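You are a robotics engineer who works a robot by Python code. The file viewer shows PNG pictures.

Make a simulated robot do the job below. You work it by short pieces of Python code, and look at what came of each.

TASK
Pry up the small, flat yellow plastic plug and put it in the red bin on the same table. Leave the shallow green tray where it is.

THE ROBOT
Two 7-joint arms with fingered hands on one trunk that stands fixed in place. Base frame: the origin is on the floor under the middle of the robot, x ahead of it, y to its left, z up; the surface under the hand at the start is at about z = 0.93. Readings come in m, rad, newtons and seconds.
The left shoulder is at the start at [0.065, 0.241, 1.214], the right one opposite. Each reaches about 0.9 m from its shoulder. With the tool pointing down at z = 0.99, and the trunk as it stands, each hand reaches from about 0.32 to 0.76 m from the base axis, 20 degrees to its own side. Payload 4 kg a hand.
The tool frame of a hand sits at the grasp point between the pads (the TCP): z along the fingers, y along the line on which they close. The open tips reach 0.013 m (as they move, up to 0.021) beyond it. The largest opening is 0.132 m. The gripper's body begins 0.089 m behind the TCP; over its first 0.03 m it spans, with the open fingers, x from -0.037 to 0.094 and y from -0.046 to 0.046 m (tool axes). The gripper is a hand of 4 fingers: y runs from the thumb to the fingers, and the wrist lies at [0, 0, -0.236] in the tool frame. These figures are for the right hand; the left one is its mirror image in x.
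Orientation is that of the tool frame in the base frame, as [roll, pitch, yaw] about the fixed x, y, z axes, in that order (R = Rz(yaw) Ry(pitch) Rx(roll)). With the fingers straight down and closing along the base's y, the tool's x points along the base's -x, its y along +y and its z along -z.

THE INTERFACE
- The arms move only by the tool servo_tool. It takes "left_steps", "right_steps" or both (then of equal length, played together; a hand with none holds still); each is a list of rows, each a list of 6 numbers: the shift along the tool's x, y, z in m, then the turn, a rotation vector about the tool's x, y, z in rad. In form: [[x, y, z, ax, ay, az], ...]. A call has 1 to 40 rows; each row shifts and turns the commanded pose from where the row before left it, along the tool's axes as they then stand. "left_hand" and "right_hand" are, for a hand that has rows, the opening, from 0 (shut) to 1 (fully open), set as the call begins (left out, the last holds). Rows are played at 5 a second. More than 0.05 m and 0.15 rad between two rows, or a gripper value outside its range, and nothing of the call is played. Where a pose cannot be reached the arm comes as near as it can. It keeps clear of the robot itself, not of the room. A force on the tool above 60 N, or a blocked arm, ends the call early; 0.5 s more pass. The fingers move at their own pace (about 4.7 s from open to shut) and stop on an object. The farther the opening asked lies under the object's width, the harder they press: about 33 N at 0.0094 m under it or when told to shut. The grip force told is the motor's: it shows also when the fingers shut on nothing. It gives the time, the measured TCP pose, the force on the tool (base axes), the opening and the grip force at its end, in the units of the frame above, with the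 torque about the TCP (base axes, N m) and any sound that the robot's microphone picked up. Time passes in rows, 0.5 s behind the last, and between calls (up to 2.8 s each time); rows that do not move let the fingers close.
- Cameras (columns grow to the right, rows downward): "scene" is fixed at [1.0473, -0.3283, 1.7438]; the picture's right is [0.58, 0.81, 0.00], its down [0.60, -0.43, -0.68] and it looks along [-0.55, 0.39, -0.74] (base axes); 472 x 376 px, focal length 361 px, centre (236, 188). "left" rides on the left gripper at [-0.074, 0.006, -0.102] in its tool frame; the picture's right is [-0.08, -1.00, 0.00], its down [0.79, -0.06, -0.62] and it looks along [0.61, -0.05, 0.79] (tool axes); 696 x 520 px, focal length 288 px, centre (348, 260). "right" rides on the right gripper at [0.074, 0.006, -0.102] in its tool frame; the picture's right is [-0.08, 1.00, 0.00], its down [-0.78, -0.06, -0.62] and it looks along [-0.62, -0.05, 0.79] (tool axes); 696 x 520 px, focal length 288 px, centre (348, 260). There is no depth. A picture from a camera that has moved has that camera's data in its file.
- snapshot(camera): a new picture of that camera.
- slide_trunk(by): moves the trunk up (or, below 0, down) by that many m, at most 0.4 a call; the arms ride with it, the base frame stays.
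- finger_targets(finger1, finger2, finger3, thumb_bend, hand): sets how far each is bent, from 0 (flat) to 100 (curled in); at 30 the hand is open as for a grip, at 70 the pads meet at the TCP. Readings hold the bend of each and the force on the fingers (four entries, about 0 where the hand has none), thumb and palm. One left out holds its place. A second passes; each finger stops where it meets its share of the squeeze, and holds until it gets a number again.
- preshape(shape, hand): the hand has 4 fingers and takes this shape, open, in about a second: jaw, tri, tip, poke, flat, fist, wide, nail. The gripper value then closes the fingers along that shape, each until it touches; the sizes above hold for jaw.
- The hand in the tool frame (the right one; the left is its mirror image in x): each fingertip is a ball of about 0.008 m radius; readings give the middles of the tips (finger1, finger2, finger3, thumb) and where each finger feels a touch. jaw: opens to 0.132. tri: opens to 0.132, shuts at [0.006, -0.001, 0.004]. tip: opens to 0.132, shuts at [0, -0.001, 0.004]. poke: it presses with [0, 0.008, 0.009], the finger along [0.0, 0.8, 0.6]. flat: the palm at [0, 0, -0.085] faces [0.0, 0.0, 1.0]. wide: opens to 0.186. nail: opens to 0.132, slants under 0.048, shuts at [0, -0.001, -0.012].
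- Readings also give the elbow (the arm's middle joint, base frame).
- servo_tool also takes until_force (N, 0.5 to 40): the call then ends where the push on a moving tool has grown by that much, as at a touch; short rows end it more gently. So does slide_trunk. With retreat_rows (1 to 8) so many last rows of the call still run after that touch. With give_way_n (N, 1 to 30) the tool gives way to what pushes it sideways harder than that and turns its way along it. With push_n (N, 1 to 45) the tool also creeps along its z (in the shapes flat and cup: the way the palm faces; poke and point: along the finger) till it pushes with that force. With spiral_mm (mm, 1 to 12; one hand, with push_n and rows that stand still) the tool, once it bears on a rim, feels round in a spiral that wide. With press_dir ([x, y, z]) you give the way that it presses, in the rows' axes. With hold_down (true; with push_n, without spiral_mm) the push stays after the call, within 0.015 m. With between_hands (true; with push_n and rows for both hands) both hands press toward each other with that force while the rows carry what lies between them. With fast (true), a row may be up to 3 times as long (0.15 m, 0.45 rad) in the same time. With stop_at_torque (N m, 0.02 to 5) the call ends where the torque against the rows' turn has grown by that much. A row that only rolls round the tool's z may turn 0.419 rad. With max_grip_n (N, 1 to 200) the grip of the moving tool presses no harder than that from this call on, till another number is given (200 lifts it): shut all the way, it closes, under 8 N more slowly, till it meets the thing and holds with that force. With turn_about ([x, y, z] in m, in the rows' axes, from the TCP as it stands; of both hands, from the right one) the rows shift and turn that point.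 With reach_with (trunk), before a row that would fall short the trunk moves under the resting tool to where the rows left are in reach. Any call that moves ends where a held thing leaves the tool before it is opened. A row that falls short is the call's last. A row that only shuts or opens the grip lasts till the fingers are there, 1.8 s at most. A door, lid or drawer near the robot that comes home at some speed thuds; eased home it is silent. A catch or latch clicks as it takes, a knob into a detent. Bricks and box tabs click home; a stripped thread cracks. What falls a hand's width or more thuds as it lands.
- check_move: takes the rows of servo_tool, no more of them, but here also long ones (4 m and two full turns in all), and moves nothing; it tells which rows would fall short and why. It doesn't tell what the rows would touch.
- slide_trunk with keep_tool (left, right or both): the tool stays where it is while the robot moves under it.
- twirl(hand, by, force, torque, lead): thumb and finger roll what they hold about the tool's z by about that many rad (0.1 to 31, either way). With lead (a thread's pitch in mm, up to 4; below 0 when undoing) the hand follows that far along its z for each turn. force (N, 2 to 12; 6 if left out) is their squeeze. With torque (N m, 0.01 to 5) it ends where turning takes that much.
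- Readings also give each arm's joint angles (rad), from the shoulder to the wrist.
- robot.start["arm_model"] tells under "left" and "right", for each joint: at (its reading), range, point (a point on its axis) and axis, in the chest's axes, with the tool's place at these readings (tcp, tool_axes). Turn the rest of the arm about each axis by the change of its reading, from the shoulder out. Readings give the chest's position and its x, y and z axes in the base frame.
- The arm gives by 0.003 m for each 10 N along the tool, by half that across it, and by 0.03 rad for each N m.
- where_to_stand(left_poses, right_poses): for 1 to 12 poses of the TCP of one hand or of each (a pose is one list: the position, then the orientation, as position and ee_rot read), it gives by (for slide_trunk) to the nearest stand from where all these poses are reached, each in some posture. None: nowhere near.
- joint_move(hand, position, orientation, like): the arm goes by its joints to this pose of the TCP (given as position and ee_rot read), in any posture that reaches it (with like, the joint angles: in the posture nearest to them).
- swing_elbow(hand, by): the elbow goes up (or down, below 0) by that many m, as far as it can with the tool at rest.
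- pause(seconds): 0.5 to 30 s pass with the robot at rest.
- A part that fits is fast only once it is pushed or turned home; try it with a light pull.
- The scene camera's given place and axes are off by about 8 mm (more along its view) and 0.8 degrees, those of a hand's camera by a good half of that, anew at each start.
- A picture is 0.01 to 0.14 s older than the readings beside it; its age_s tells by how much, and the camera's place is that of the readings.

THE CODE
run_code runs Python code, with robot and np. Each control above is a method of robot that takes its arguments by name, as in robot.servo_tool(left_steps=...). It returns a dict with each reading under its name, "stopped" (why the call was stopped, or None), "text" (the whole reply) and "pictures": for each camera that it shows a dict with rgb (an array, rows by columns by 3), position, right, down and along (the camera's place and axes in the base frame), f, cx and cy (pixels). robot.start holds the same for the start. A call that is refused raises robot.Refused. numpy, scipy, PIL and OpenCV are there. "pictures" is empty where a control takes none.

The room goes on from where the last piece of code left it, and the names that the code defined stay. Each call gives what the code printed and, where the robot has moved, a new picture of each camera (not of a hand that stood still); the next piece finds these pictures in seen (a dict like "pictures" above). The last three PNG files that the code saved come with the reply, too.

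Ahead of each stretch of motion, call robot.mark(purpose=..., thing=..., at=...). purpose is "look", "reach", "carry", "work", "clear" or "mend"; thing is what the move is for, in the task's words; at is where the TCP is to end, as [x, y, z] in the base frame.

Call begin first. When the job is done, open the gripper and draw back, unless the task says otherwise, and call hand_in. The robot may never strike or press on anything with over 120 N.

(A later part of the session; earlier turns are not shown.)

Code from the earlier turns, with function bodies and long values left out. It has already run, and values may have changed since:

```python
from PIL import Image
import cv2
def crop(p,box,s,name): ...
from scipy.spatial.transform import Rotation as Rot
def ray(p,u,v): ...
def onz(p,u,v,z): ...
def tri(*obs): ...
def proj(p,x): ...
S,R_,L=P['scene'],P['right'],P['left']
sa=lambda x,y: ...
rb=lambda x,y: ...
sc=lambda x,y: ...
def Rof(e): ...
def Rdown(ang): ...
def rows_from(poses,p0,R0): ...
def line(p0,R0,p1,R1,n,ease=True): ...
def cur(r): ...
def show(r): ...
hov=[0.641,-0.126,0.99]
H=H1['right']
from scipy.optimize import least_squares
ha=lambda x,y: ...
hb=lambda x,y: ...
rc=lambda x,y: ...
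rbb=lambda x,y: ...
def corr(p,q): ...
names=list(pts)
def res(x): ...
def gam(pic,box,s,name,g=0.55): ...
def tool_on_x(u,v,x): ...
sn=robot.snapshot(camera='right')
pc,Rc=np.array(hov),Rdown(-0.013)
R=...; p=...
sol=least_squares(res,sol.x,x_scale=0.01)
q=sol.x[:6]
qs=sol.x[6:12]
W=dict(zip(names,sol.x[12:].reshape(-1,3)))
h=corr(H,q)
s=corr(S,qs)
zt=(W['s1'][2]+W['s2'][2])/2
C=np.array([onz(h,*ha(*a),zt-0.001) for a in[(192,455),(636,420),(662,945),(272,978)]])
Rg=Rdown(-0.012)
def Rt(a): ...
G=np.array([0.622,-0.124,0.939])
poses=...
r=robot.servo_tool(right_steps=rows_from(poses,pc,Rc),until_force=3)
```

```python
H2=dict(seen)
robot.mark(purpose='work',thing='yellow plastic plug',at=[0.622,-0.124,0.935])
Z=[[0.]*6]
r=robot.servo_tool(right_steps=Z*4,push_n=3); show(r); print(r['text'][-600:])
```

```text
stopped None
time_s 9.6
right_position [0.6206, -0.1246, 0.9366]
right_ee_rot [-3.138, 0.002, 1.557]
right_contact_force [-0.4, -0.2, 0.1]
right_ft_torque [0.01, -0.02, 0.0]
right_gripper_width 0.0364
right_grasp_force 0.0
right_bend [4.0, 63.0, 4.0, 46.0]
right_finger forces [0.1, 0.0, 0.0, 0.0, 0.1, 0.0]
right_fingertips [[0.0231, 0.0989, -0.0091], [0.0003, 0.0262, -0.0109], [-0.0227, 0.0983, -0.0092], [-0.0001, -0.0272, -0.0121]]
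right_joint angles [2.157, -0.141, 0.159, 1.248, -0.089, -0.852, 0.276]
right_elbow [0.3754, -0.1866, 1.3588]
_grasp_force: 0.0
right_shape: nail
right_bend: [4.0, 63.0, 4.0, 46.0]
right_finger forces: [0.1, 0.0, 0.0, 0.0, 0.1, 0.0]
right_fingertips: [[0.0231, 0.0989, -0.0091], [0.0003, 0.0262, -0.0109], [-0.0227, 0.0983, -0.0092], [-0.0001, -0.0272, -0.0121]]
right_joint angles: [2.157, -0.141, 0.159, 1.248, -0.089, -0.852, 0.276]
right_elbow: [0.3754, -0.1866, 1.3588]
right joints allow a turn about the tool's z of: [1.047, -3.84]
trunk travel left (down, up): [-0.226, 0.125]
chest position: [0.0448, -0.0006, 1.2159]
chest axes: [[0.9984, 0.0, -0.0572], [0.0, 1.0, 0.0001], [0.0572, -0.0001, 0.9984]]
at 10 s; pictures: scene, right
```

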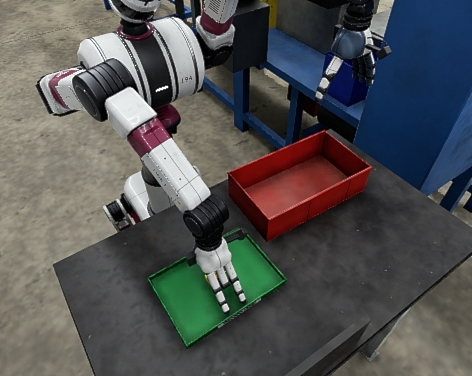

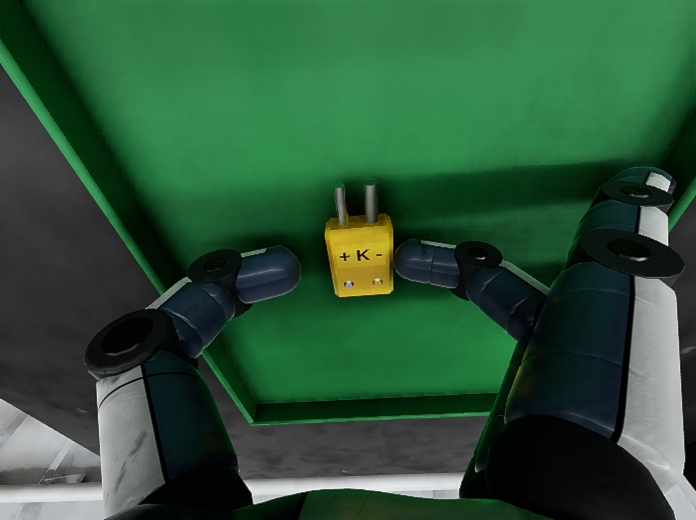

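```python
r=robot.servo_tool(right_steps=Z*6,push_n=3); show(r)
if r['right_contact_force'][2]>1.5:
    r=robot.servo_tool(right_steps=Z*8,right_hand=0,max_grip_n=5,push_n=3); print('--- shut'); show(r); print(r['text'][-300:])
```

```text
stopped None
time_s 11.2
right_position [0.622, -0.1234, 0.9303]
right_ee_rot [-3.141, 0.003, 1.558]
right_contact_force [0.7, 0.0, 2.3]
right_ft_torque [0.0, -0.03, -0.01]
right_gripper_width 0.0363
right_grasp_force 0.0
right_bend [0.0, 64.0, 0.0, 46.0]
right_finger forces [0.0, 2.1, 0.1, 0.0, 0.2, 0.0]
right_fingertips [[0.0224, 0.1042, -0.0123], [0.0003, 0.0262, -0.0109], [-0.023, 0.103, -0.0133], [-0.001, -0.0281, -0.014]]
right_joint angles [2.147, -0.143, 0.157, 1.246, -0.091, -0.843, 0.276]
right_elbow [0.3754, -0.1885, 1.3534]
--- shut
stopped None
time_s 13.8
right_position [0.6239, -0.1253, 0.9331]
right_ee_rot [3.129, 0.001, 1.556]
right_contact_force [2.1, 0.2, 3.5]
right_ft_torque [-0.01, -0.45, -0.01]
right_gripper_width 0.0207
right_grasp_force 4.9
right_bend [7.0, 70.0, 7.0, 51.0]
right_finger forces [1.9, 4.0, 2.3, 0.0, 4.0, 0.0]
right_fingertips [[0.0229, 0.0956, -0.007], [0.0002, 0.0169, -0.0105], [-0.0231, 0.096, -0.0058], [0.0002, -0.0225, -0.0129]]
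right_joint angles [2.155, -0.145, 0.155, 1.255, -0.091, -0.827, 0.278]
right_elbow [0.3726, -0.1888, 1.3578]
5, -0.091, -0.827, 0.278]
right_elbow: [0.3726, -0.1888, 1.3578]
right joints allow a turn about the tool's z of: [1.047, -3.84]
trunk travel left (down, up): [-0.226, 0.125]
chest position: [0.0447, -0.0004, 1.2159]
chest axes: [[0.9984, 0.0, -0.0571], [0.0, 1.0, -0.0001], [0.0571, 0.0001, 0.9984]]
at 14 s; pictures: scene, right
```

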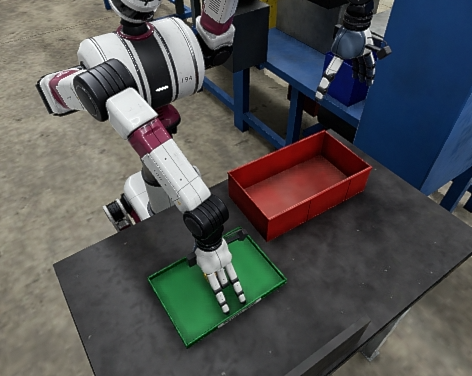

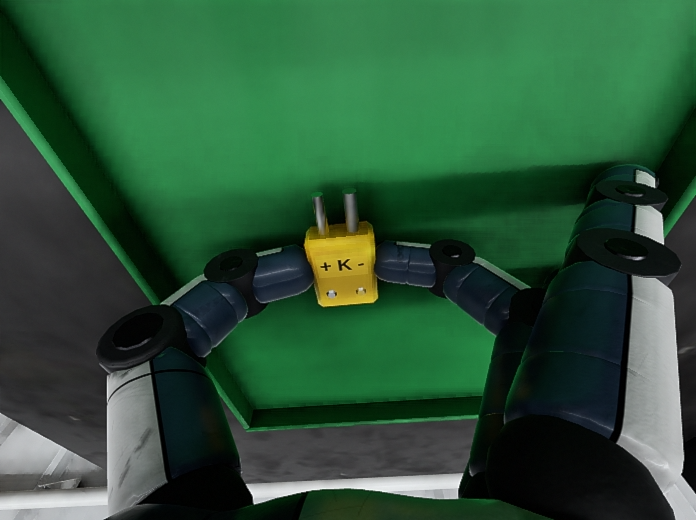

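```python
robot.mark(purpose='carry',thing='yellow plastic plug',at=[0.622,-0.124,0.98])
r=robot.servo_tool(right_steps=[[0,0,-0.008,0,0,0]]*6); show(r)
```

```text
stopped None
time_s 15.5
right_position [0.6222, -0.1238, 0.9796]
right_ee_rot [3.14, 0.002, 1.556]
right_contact_force [0.6, 0.2, -0.2]
right_ft_torque [-0.01, 0.02, -0.04]
right_gripper_width 0.0207
right_grasp_force 4.7
right_bend [11.0, 70.0, 11.0, 51.0]
right_finger forces [0.1, 4.1, 0.0, 0.1, 4.0, 0.1]
right_fingertips [[0.0226, 0.0917, -0.0041], [0.0002, 0.0169, -0.0105], [-0.0234, 0.0921, -0.0029], [0.0002, -0.0225, -0.0129]]
right_joint angles [2.239, -0.134, 0.169, 1.26, -0.082, -0.918, 0.271]
right_elbow [0.3611, -0.1909, 1.3841]
at 16 s; pictures: scene, right
```

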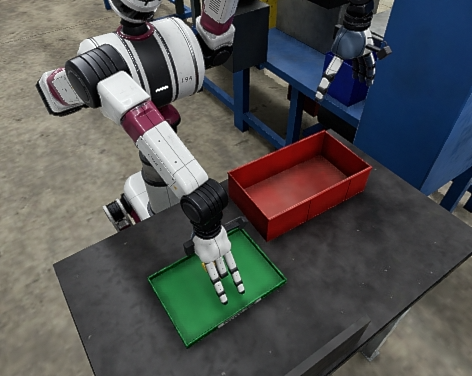

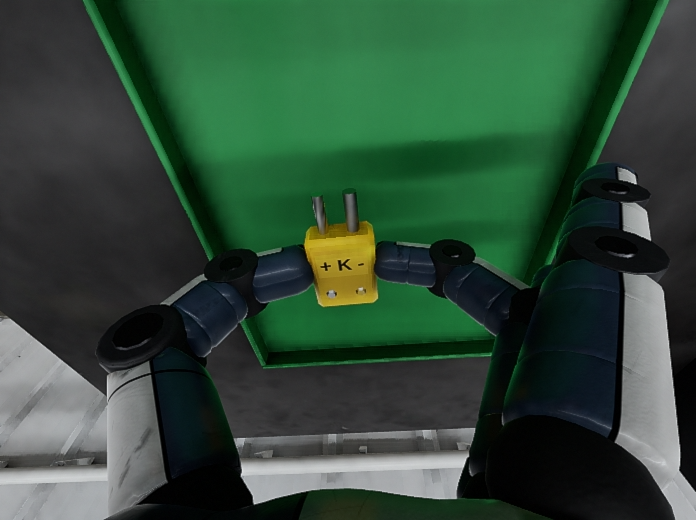

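```python
from scipy.interpolate import CubicSpline
print('bin by left cam',[onz(L,*a,1.031) for a in[(553,228),(279,196),(677,38)]])
pc,Rc=np.array([0.622,-0.124,0.980]),Rg
Rb=Rot.from_rotvec([0.2,0,0])*Rdown(np.radians(85))
wp=np.array([pc,[0.619,-0.116,1.03],[0.606,-0.06,1.07],[0.58,0.05,1.078],[0.56,0.138,1.068],[0.552,0.167,1.025],[0.55,0.17,0.955]])
d=np.r_[0,np.cumsum(np.linalg.norm(np.diff(wp,axis=0),axis=1))];cs=CubicSpline(d,wp,bc_type='natural')
n=24;rv=(Rc.inv()*Rb).as_rotvec();poses=[]
sm=lambda t:0.4*t+0.6*(3*t*t-2*t**3)
for i in range(1,n+1):
    t=i/n;poses.append((cs(d[-1]*sm(t)),Rc*Rot.from_rotvec(rv*sm(min(1,t/0.68)))))
rows=rows_from(poses,pc,Rc);A=np.array(rows)
print(np.linalg.norm(A[:,:3],axis=1).max(),np.linalg.norm(A[:,3:],axis=1).max())
print(robot.check_move(right_steps=rows+rows_from([([0.55,0.17,0.932],Rb)],*poses[-1]))['text'])
hp=np.array([[x,y,z] for x in(-0.033,0.033) for y,z in[(0.111,-0.005),(0.092,0.005),(0.09,-0.05)]]+[[0,-0.025,0],[0,-0.05,-0.02],[0,-0.068,-0.055],[0.035,0,0]]+[[x,y,z] for x in(-0.04,0.094) for y in(-0.046,0.046) for z in(-0.089,-0.12)])
cn=np.array([[0.416,0.0615],[0.437,0.4215],[0.637,0.408],[0.616,0.051]])
wall=np.array([[*(cn[i]+(cn[(i+1)%4]-cn[i])*t),z] for i in range(4) for t in np.linspace(0,1,80) for z in np.linspace(0.93,1.033,22)])
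from scipy.spatial import cKDTree
T=cKDTree(wall)
print([round(float(T.query(pp+RR.apply(hp))[0].min()),3) for pp,RR in poses])
```

```text
bin by left cam [array([0.4171, 0.0542, 1.031 ]), array([0.4346, 0.4155, 1.031 ]), array([0.6193, 0.0461, 1.031 ])]
0.025466857379081435 0.11973675427085914
every row is in reach
right fingertips at the last pose, as now bent (base frame): [[0.535, 0.26, 0.954], [0.552, 0.184, 0.945], [0.581, 0.257, 0.952], [0.548, 0.145, 0.94]]
[0.096, 0.105, 0.109, 0.114, 0.119, 0.098, 0.077, 0.06, 0.054, 0.053, 0.051, 0.046, 0.043, 0.044, 0.053, 0.055, 0.048, 0.039, 0.035, 0.036, 0.037, 0.037, 0.034, 0.033]
at 16 s; pictures: scene
```

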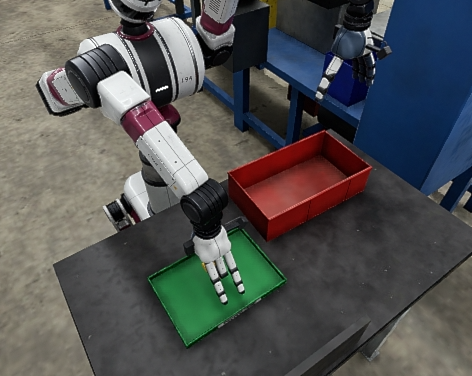

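```python
robot.mark(purpose='carry',thing='yellow plastic plug',at=[0.55,0.17,0.937])
r=robot.servo_tool(right_steps=rows); show(r)
if r['stopped'] is None and np.linalg.norm(r['right_contact_force'])<3:
    pc,Rc=poses[-1]
    dn=[([0.55,0.17,z],Rb) for z in (0.950,0.946,0.943,0.9405,0.938,0.9355,0.933,0.9305,0.928)]
    r=robot.servo_tool(right_steps=rows_from(dn,pc,Rc),until_force=2); print('---'); show(r)
```

```text
stopped stopped in row 7 (right hand): the held thing left the tool; the commanded pose is now the measured one
time_s 17.9
right_position [0.6108, -0.081, 1.0594]
right_ee_rot [3.071, -0.038, 2.115]
right_contact_force [0.7, 0.4, 0.0]
right_ft_torque [-0.02, 0.01, 0.01]
right_gripper_width 0.0078
right_grasp_force 0.0
right_bend [5.0, 74.0, 3.0, 56.0]
right_finger forces [0.0, 0.1, 0.0, 0.0, 0.0, 0.0]
right_fingertips [[0.023, 0.0988, -0.0074], [-0.0006, 0.0088, -0.0112], [-0.0231, 0.101, -0.0116], [-0.0003, -0.0157, -0.0131]]
right_joint angles [2.267, 0.134, 0.681, 1.304, -0.632, -1.089, 0.106]
right_elbow [0.3532, -0.2676, 1.3979]
at 18 s; pictures: scene, right
```

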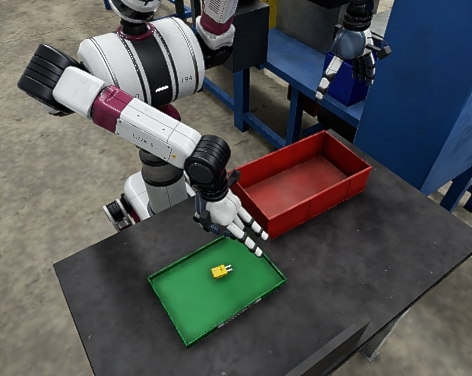

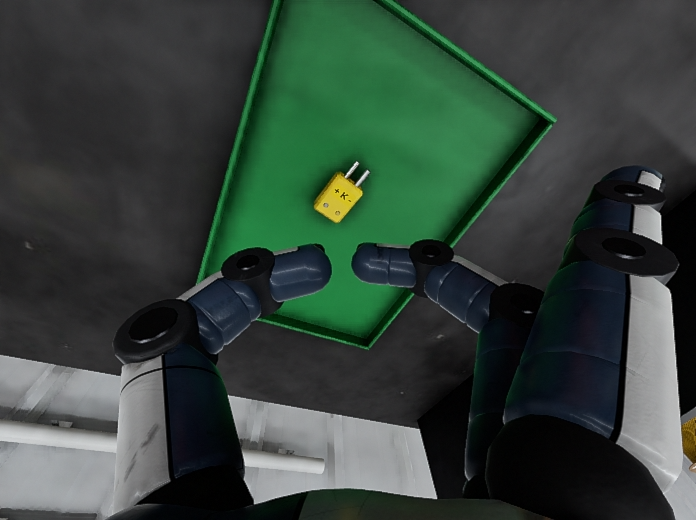

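```python
H3=dict(seen); print(r['text'][:200]); print([l for l in r['text'].split('\n') if not l.startswith(('left_','right_'))])
crop(H3['right'],(295,145,385,235),10,'a.png')
crop(H3['scene'],(192,246,252,296),14,'b.png')
crop(H2['right'],(300,165,430,305),7,'c.png')
print(H3['right']['position'],H2['right']['position'])
# pose of the plug in the tool frame as it was held (pixels read from the picture after the lift)
c0=C.mean(0)
model=np.vstack([W['s1'],W['s2'],W['p1'],W['p2'],C])-c0
obs=np.array([(332,294),(361,291),(318,194),(350,191),(304,241),(375,235),(378,302),(319,306)],float)
hh=corr(H,q);ph,Rh=np.array(hov),Rdown(-0.013)
def f(x): return np.concatenate([proj(hh,x[:3]+Rot.from_rotvec(x[3:]).apply(m))-o for m,o in zip(model,obs)])
so=least_squares(f,np.r_[ph+[0,0,0.012],0,0,0]);print(so.cost,Rh.inv().apply(so.x[:3]-ph),so.x[3:])
```

```text
time_s: 17.9
left_position: [0.5248, 0.3372, 1.258]
left_ee_rot: [-3.141, 0.002, -3.141]
left_contact_force: [-0.5, 0.2, 0.0]
left_ft_torque: [-0.01, 0.01, -0.03]
left_gripper_width: 0.1318
left_grasp
['time_s: 17.9', "right joints allow a turn about the tool's z of: [3.142, -3.316]", 'trunk travel left (down, up): [-0.226, 0.125]', 'chest position: [0.0448, -0.0006, 1.2159]', 'chest axes: [[0.9984, 0.0, -0.0572], [0.0, 1.0, 0.0001], [0.0572, -0.0001, 0.9984]]', 'heard: thud', 'stopped in row 7 (right hand): the held thing left the tool; the commanded pose is now the measured one']
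[ 0.5727 -0.0218  1.1643] [ 0.6288 -0.0503  1.0421]
5.1615606260292415 [-0.0001 -0.001  -0.0171] [0.0101 0.0066 0.0058]
at 18 s; pictures: a.png, b.png, c.png
```

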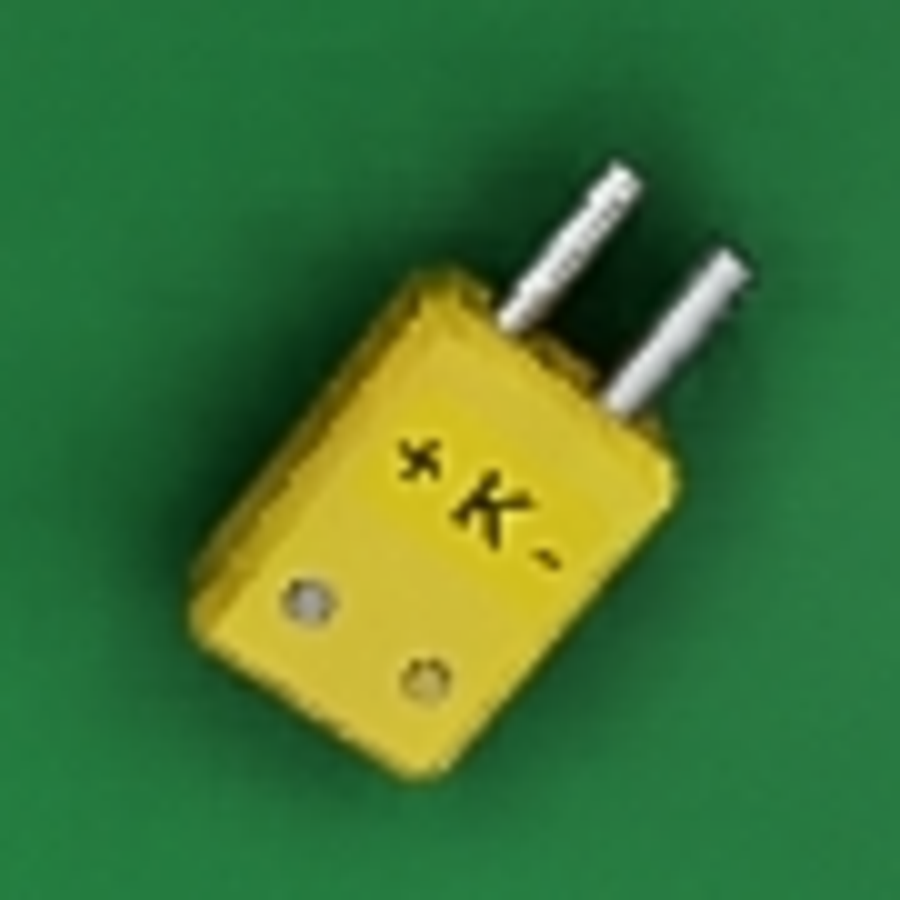

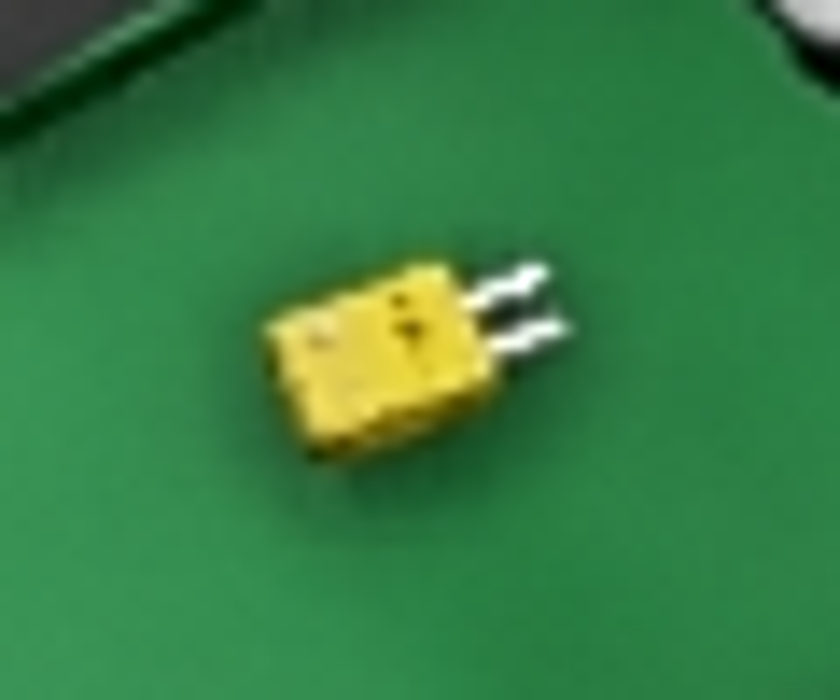

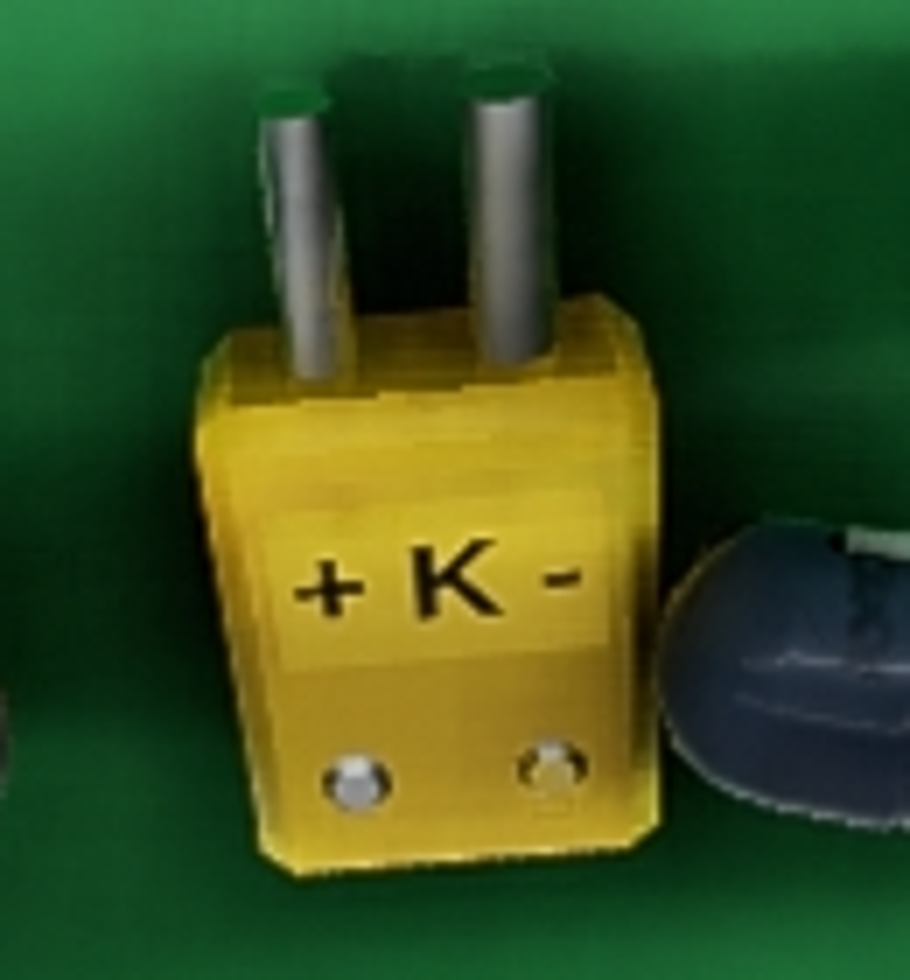

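```python
h3=corr(H3['right'],q); a3=lambda x,y:(295+x/10,145+y/10)
print('tray',onz(h3,556.5,122,0.9488),W['c4'],onz(h3,368,350,0.9486),W['c2'])
obs=[a3(308,603),a3(427,680),a3(628,170),a3(737,257)]
def f(x): return np.concatenate([proj(h3,np.r_[x[:2],c0[2]-0.0005]+Rot.from_rotvec([0,0,x[2]]).apply(m))-o for m,o in zip(model,obs)])
so=least_squares(f,[0.62,-0.1,0]);print(so.cost,so.x,np.degrees(so.x[2]))
px,py,pyaw=so.x
im=cv2.resize(H3['right']['rgb'][145:235,295:385],None,fx=10,fy=10,interpolation=cv2.INTER_CUBIC)
for dz in(0,-0.011):
  for m in model[4:]:
    w=np.r_[px,py,c0[2]-0.0005+dz]+Rot.from_rotvec([0,0,pyaw]).apply(m);u=(proj(h3,w)-(295,145))*10;cv2.circle(im,(int(u[0]),int(u[1])),6,(255,0,0) if dz==0 else (0,0,255),-1)
    if dz==0: print((proj(s,w)-(192,246))*14)
Image.fromarray(im).save('a.png')
Rg=Rdown(pyaw);G=np.r_[px,py,0]+Rg.apply([0.001,0.001,0]);print(G,G+Rg.apply([[0.031,0.113,0],[-0.031,0.113,0]]))
```

```text
tray [0.7378 0.0146 0.9488] [0.7388 0.0165 0.9489] [ 0.7366 -0.2626  0.9486] [ 0.7377 -0.2625  0.9486]
0.21431481806451813 [ 0.6229 -0.1057 -0.1824] -10.453144363239241
[449.0093 264.3087]
[502.423  377.4937]
[321.9144 448.671 ]
[268.1807 333.1722]
[ 0.6241 -0.1049  0.    ] [[ 0.7408 -0.0949  0.    ]
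 [ 0.7296 -0.1558  0.    ]]
at 18 s; pictures: a.png
```

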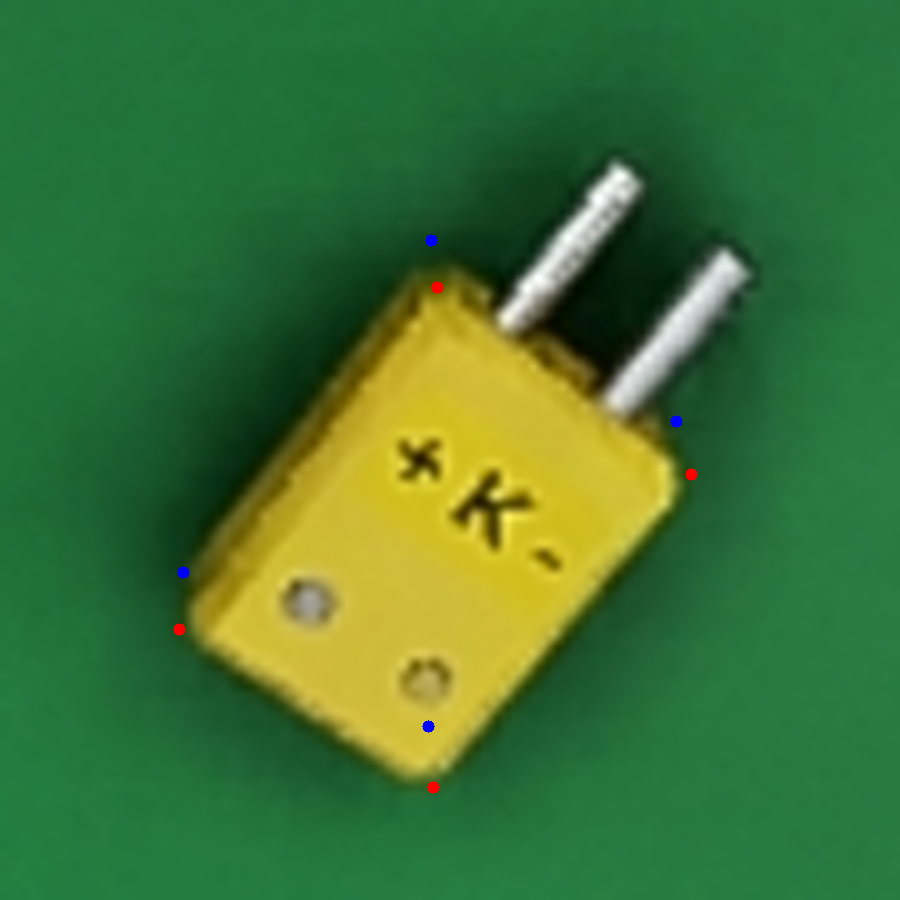

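```python
pc,Rc=cur(r)
ctr=np.r_[px+0.0005,py+0.0005,0]
at=lambda dy,z: ctr+Rg.apply([0.0012,dy,0])+[0,0,z]
G=at(-0.0045,0.9335)
robot.mark(purpose='mend',thing='yellow plastic plug',at=G.tolist())
poses=line(pc,Rc,at(-0.003,0.958),Rg,9)
r=robot.servo_tool(right_steps=rows_from(poses,pc,Rc),right_hand=0.038/0.132); show(r)
if r['stopped'] is None and r['right_gripper_width']>0.036:
    pc,Rc=poses[-1]
    poses=[(at(-0.003,0.951),Rg),(at(-0.0035,0.944),Rg),(at(-0.004,0.938),Rg),(G,Rg)]
    r=robot.servo_tool(right_steps=rows_from(poses,pc,Rc),until_force=3); print('---',G); show(r)
```

```text
stopped None
time_s 20.2
right_position [0.6199, -0.1038, 0.9572]
right_ee_rot [-3.14, 0.004, 1.391]
right_contact_force [0.7, -0.3, 0.5]
right_ft_torque [0.01, 0.01, -0.03]
right_gripper_width 0.038
right_grasp_force 0.0
right_bend [3.0, 63.0, 1.0, 45.0]
right_finger forces [0.0, 0.0, 0.0, 0.1, 0.1, 0.1]
right_fingertips [[0.0236, 0.1, -0.0101], [0.0003, 0.0273, -0.0107], [-0.0224, 0.103, -0.0115], [0.0, -0.0293, -0.012]]
right_joint angles [2.138, 0.002, 0.447, 1.236, -0.487, -0.949, 0.707]
right_elbow [0.3811, -0.2283, 1.3588]
--- [ 0.6192 -0.1032  0.9335]
stopped None
time_s 21.6
right_position [0.6186, -0.1037, 0.9327]
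right_ee_rot [-3.14, 0.006, 1.391]
right_contact_force [0.3, 0.0, 0.0]
right_ft_torque [0.01, 0.03, 0.04]
right_gripper_width 0.038
right_grasp_force 0.1
right_bend [2.0, 63.0, 1.0, 45.0]
right_finger forces [0.0, 0.1, 0.0, 0.0, 0.0, 0.0]
right_fingertips [[0.0232, 0.1007, -0.0104], [0.0003, 0.0273, -0.0107], [-0.0224, 0.103, -0.0115], [0.0, -0.0293, -0.012]]
right_joint angles [2.087, 0.005, 0.456, 1.234, -0.529, -0.916, 0.731]
right_elbow [0.3815, -0.232, 1.3448]
at 22 s; pictures: scene, right
```

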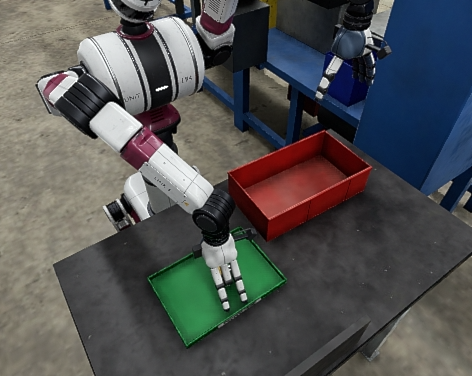

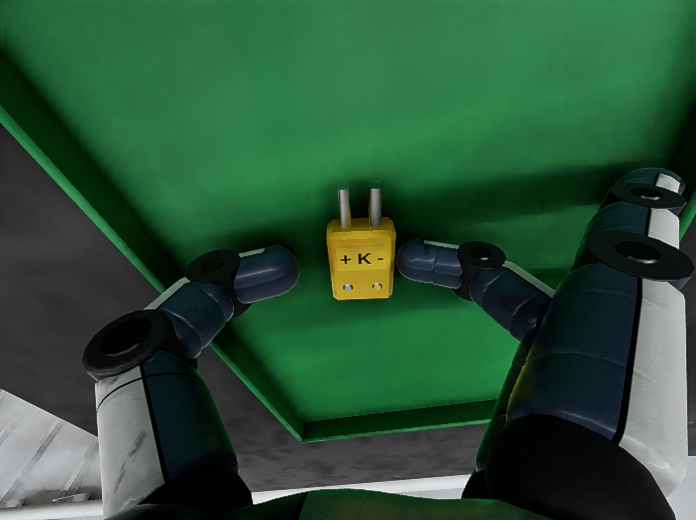

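```python
robot.mark(purpose='work',thing='yellow plastic plug',at=at(-0.0045,0.930).tolist())
r=robot.servo_tool(right_steps=Z*5,push_n=3); show(r)
if r['right_contact_force'][2]>1.2:
    r=robot.servo_tool(right_steps=Z*7,right_hand=0,max_grip_n=5,push_n=3); print('--- shut'); print('\n'.join(l for l in r['text'].split('\n') if not l.startswith('left_')))
```

```text
stopped None
time_s 22.8
right_position [0.619, -0.1045, 0.931]
right_ee_rot [3.141, 0.002, 1.391]
right_contact_force [0.0, -0.4, 4.0]
right_ft_torque [0.01, 0.01, 0.0]
right_gripper_width 0.0386
right_grasp_force 0.0
right_bend [2.0, 63.0, 1.0, 45.0]
right_finger forces [0.3, 1.6, 0.1, 0.0, 2.0, 0.1]
right_fingertips [[0.0232, 0.1007, -0.0104], [0.0003, 0.0273, -0.0107], [-0.0224, 0.103, -0.0115], [0.0, -0.0296, -0.0128]]
right_joint angles [2.084, 0.005, 0.452, 1.234, -0.529, -0.908, 0.731]
right_elbow [0.386, -0.2311, 1.3413]
--- shut
time_s: 25.4
right_position: [0.6195, -0.1044, 0.9324]
right_ee_rot: [3.126, 0.004, 1.392]
right_contact_force: [2.4, -1.1, 4.2]
right_mean force: [1.92, -0.23, 4.23]
right_ft_torque: [-0.11, -0.41, 0.03]
right_gripper_width: 0.0207
right_grasp_force: 4.9
right_shape: nail
right_bend: [9.0, 70.0, 8.0, 51.0]
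right_finger forces: [2.6, 4.6, 2.0, 0.1, 4.5, 0.1]
right_fingertips: [[0.0227, 0.0952, -0.0069], [0.0004, 0.0174, -0.011], [-0.0235, 0.0959, -0.0061], [0.0005, -0.0222, -0.0119]]
right_touch: [[0.0224, 0.0948, -0.0006], [0.0005, 0.0109, -0.0108], [-0.0225, 0.0953, -0.0003], [0.0003, -0.0142, -0.0116]]
right_joint angles: [2.094, 0.003, 0.449, 1.251, -0.534, -0.89, 0.74]
right_elbow: [0.3821, -0.2315, 1.3455]
right joints allow a turn about the tool's z of: [2.269, -4.014]
trunk travel left (down, up): [-0.226, 0.125]
chest position: [0.045, -0.0008, 1.2153]
chest axes: [[0.9984, 0.0, -0.056], [0.0, 1.0, 0.0], [0.056, 0.0, 0.9984]]
at 25 s; pictures: scene, right
```

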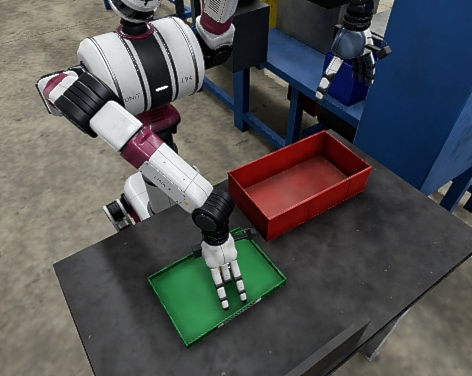

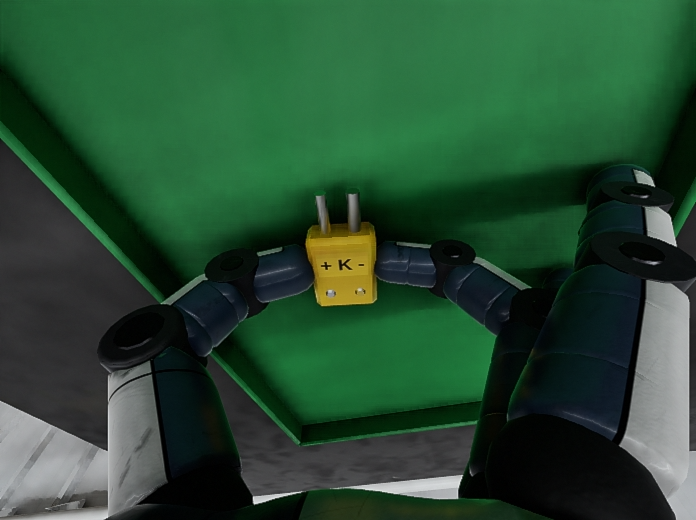

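```python
H4=dict(seen)
def txt(r): print('\n'.join(l for l in r['text'].split('\n') if not l.startswith(('left_','chest','trunk'))))
robot.mark(purpose='carry',thing='yellow plastic plug',at=at(-0.0045,0.962).tolist())
r=robot.servo_tool(right_steps=[[0,0,-0.008,0,0,0]]*4,right_hand=0,max_grip_n=10); txt(r)
```

```text
time_s: 26.6
right_position: [0.6199, -0.1052, 0.9636]
right_ee_rot: [-3.14, 0.001, 1.393]
right_contact_force: [-0.2, 0.3, -0.9]
right_ft_torque: [0.0, 0.0, 0.0]
right_gripper_width: 0.02
right_grasp_force: 10.0
right_shape: nail
right_bend: [24.0, 71.0, 24.0, 51.0]
right_finger forces: [0.1, 8.9, 0.1, 0.1, 8.9, 0.1]
right_fingertips: [[0.0224, 0.0805, 0.0035], [-0.0006, 0.0163, -0.0114], [-0.0223, 0.0811, 0.0015], [0.0001, -0.0214, -0.0136]]
right_touch: [-, [0.0, 0.0105, -0.01], -, [0.0001, -0.0137, -0.013]]
right_joint angles: [2.14, 0.014, 0.466, 1.239, -0.506, -0.963, 0.716]
right_elbow: [0.3777, -0.2318, 1.3598]
right joints allow a turn about the tool's z of: [2.269, -4.014]
at 27 s; pictures: scene, right
```

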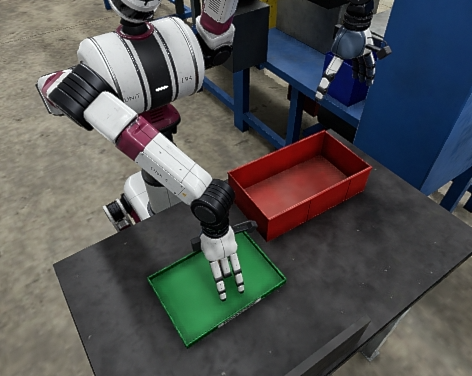

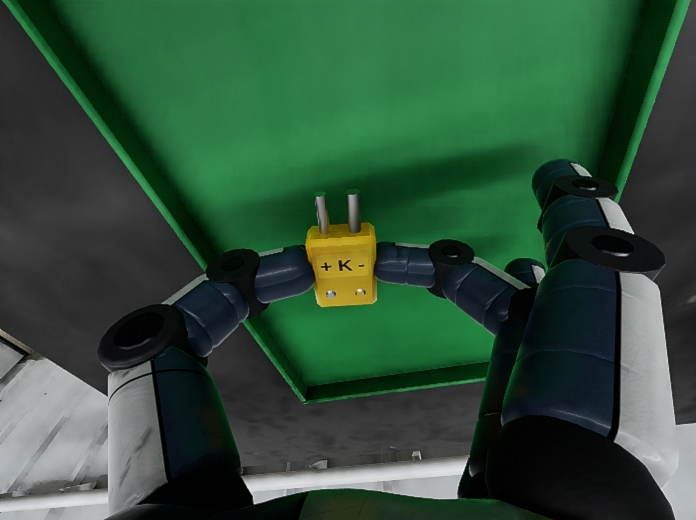

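```python
H5=dict(seen)
pc,Rc=np.array([0.6195,-0.1045,0.963]),Rg
Rb=Rot.from_rotvec([0.2,0,0])*Rdown(np.radians(75))
wp=np.array([pc,[0.617,-0.098,1.02],[0.605,-0.05,1.068],[0.58,0.05,1.076],[0.558,0.138,1.066],[0.549,0.167,1.025],[0.547,0.17,0.952]])
d=np.r_[0,np.cumsum(np.linalg.norm(np.diff(wp,axis=0),axis=1))];cs=CubicSpline(d,wp,bc_type='natural')
n=36;rv=(Rc.inv()*Rb).as_rotvec();poses=[]
sm=lambda t:0.3*t+0.7*(3*t*t-2*t**3)
for i in range(1,n+1):
    t=i/n;poses.append((cs(d[-1]*sm(t)),Rc*Rot.from_rotvec(rv*sm(np.clip((t-0.12)/0.62,0,1)))))
rows=rows_from(poses,pc,Rc)
ck=robot.check_move(right_steps=rows+rows_from([([0.547,0.17,0.928],Rb)],*poses[-1]))['text'];print(ck)
hp2=np.vstack([hp,[[x,0.082,0.012] for x in(-0.03,0.03)]])
cl=[round(float(T.query(pp+RR.apply(hp2))[0].min()),3) for pp,RR in poses];print(cl)
if ck.startswith('every row') and min(cl)>0.02:
    robot.mark(purpose='carry',thing='yellow plastic plug',at=[0.547,0.17,0.935])
    r=robot.servo_tool(right_steps=rows); txt(r)
    if r['stopped'] is None and np.linalg.norm(r['right_contact_force'])<3:
        pc,Rc=poses[-1]
        dn=[([0.547,0.17,z],Rb) for z in (0.947,0.943,0.940,0.9375,0.935,0.9325,0.930,0.9275,0.925)]
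        r=robot.servo_tool(right_steps=rows_from(dn,pc,Rc),until_force=2); print('---'); txt(r)
```

```text
every row is in reach
right fingertips at the last pose, as now bent (base frame): [[0.545, 0.252, 0.942], [0.55, 0.183, 0.942], [0.589, 0.241, 0.941], [0.541, 0.148, 0.937]]
[0.061, 0.063, 0.067, 0.072, 0.078, 0.085, 0.094, 0.102, 0.102, 0.094, 0.086, 0.078, 0.07, 0.06, 0.053, 0.047, 0.044, 0.043, 0.042, 0.041, 0.044, 0.043, 0.04, 0.036, 0.031, 0.027, 0.024, 0.023, 0.021, 0.021, 0.021, 0.021, 0.021, 0.021, 0.021, 0.021]
time_s: 34.2
right_position: [0.5468, 0.1698, 0.9517]
right_ee_rot: [2.946, -0.054, 2.889]
right_contact_force: [0.4, -0.8, 0.3]
right_ft_torque: [-0.02, 0.0, -0.01]
right_gripper_width: 0.0199
right_grasp_force: 10.1
right_shape: nail
right_bend: [27.0, 71.0, 27.0, 51.0]
right_finger forces: [0.0, 8.9, 0.0, 0.0, 8.9, 0.1]
right_fingertips: [[0.0229, 0.0781, 0.0027], [-0.0006, 0.0163, -0.0114], [-0.0226, 0.0778, 0.004], [0.0001, -0.0214, -0.0136]]
right_touch: [-, [-0.0001, 0.0112, -0.0103], -, [-0.0002, -0.0136, -0.0124]]
right_joint angles: [1.895, -0.248, 0.988, 1.031, -0.862, -1.018, -0.281]
right_elbow: [0.384, -0.1334, 1.2828]
right joints allow a turn about the tool's z of: [0.175, -2.793]
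---
time_s: 36.2
right_position: [0.5469, 0.1695, 0.9339]
right_ee_rot: [2.946, -0.054, 2.889]
right_contact_force: [-0.4, -1.4, 0.2]
right_ft_torque: [-0.02, 0.0, 0.02]
right_gripper_width: 0.0195
right_grasp_force: 10.4
right_shape: nail
right_bend: [27.0, 71.0, 27.0, 51.0]
right_finger forces: [0.0, 9.4, 0.0, 0.0, 10.0, 0.0]
right_fingertips: [[0.0229, 0.0781, 0.0027], [-0.0008, 0.0175, -0.0113], [-0.0226, 0.0778, 0.004], [0.0001, -0.0214, -0.0136]]
right_touch: [-, [0.0007, 0.0106, -0.0113], -, [-0.0002, -0.0141, -0.0134]]
right_joint angles: [1.866, -0.258, 0.967, 1.021, -0.867, -0.991, -0.286]
right_elbow: [0.3834, -0.1286, 1.2744]
right joints allow a turn about the tool's z of: [0.0, -2.793]
stopped in row 7 (right hand): the force on the tool changed by as much as was asked; the commanded pose now lies on the row's line, as far along as the tool got
at 36 s; pictures: scene, right
```

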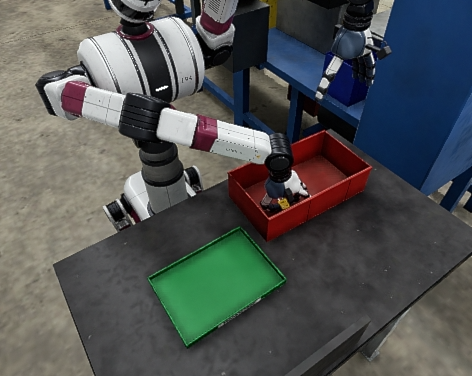

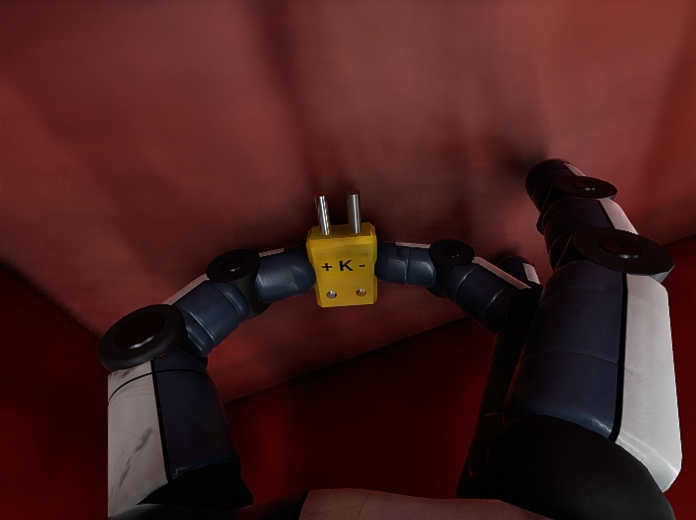

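```python
end=[0.547,0.13,1.12]
robot.mark(purpose='clear',thing='yellow plastic plug',at=end)
r=robot.servo_tool(right_steps=[[0,0,0,0,0,0]]*3+[[0,0,-0.0007,0,0,0]]*3,right_hand=0.042/0.132); txt(r)
if r['right_gripper_width']>0.034:
    pc,Rc=cur(r)
    wp=np.array([pc,[0.547,0.17,0.98],[0.547,0.163,1.05],end])
    d=np.r_[0,np.cumsum(np.linalg.norm(np.diff(wp,axis=0),axis=1))];cs=CubicSpline(d,wp,bc_type='natural')
    poses=[(cs(d[-1]*sm(i/10)),Rc) for i in range(1,11)]
    r=robot.servo_tool(right_steps=rows_from(poses,pc,Rc)); print('---'); txt(r)
```

```text
time_s: 38.6
right_position: [0.5465, 0.1687, 0.9381]
right_ee_rot: [2.952, -0.052, 2.887]
right_contact_force: [-0.6, -1.2, 4.1]
right_ft_torque: [-0.16, 0.02, -0.04]
right_gripper_width: 0.046
right_grasp_force: 0.0
right_shape: nail
right_bend: [1.0, 61.0, 2.0, 42.0]
right_finger forces: [0.0, 0.0, 0.0, 0.0, 4.4, 0.1]
right_fingertips: [[0.0231, 0.1012, -0.0125], [0.0006, 0.0293, -0.0109], [-0.0232, 0.1006, -0.0109], [0.0005, -0.032, -0.0106]]
right_touch: [-, -, -, [-0.0011, -0.0354, -0.0019]]
right_joint angles: [1.871, -0.26, 0.969, 1.016, -0.864, -1.002, -0.286]
right_elbow: [0.3838, -0.1269, 1.2743]
right joints allow a turn about the tool's z of: [0.0, -2.793]
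---
time_s: 41.0
right_position: [0.5469, 0.1301, 1.119]
right_ee_rot: [2.946, -0.055, 2.891]
right_contact_force: [-0.3, 0.2, -0.4]
right_ft_torque: [0.01, -0.01, -0.03]
right_gripper_width: 0.0415
right_grasp_force: 0.0
right_shape: nail
right_bend: [1.0, 61.0, 2.0, 43.0]
right_finger forces: [0.0, 0.1, 0.1, 0.0, 0.1, 0.0]
right_fingertips: [[0.0231, 0.1012, -0.0125], [0.0006, 0.0293, -0.0109], [-0.0232, 0.1006, -0.0109], [0.0001, -0.0311, -0.0118]]
right_joint angles: [2.168, -0.117, 1.112, 1.086, -0.735, -1.255, -0.321]
right_elbow: [0.3608, -0.1734, 1.3748]
right joints allow a turn about the tool's z of: [2.269, -2.793]
at 41 s; pictures: scene, right
```

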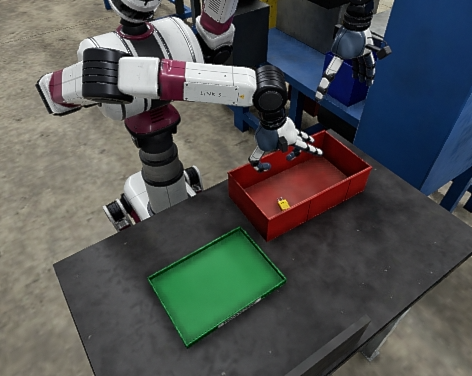

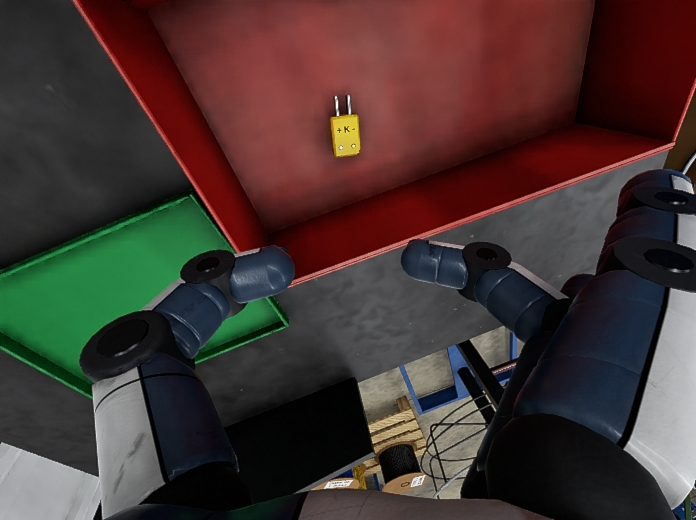

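Request:
hand_in()

```text
Handed in.
```

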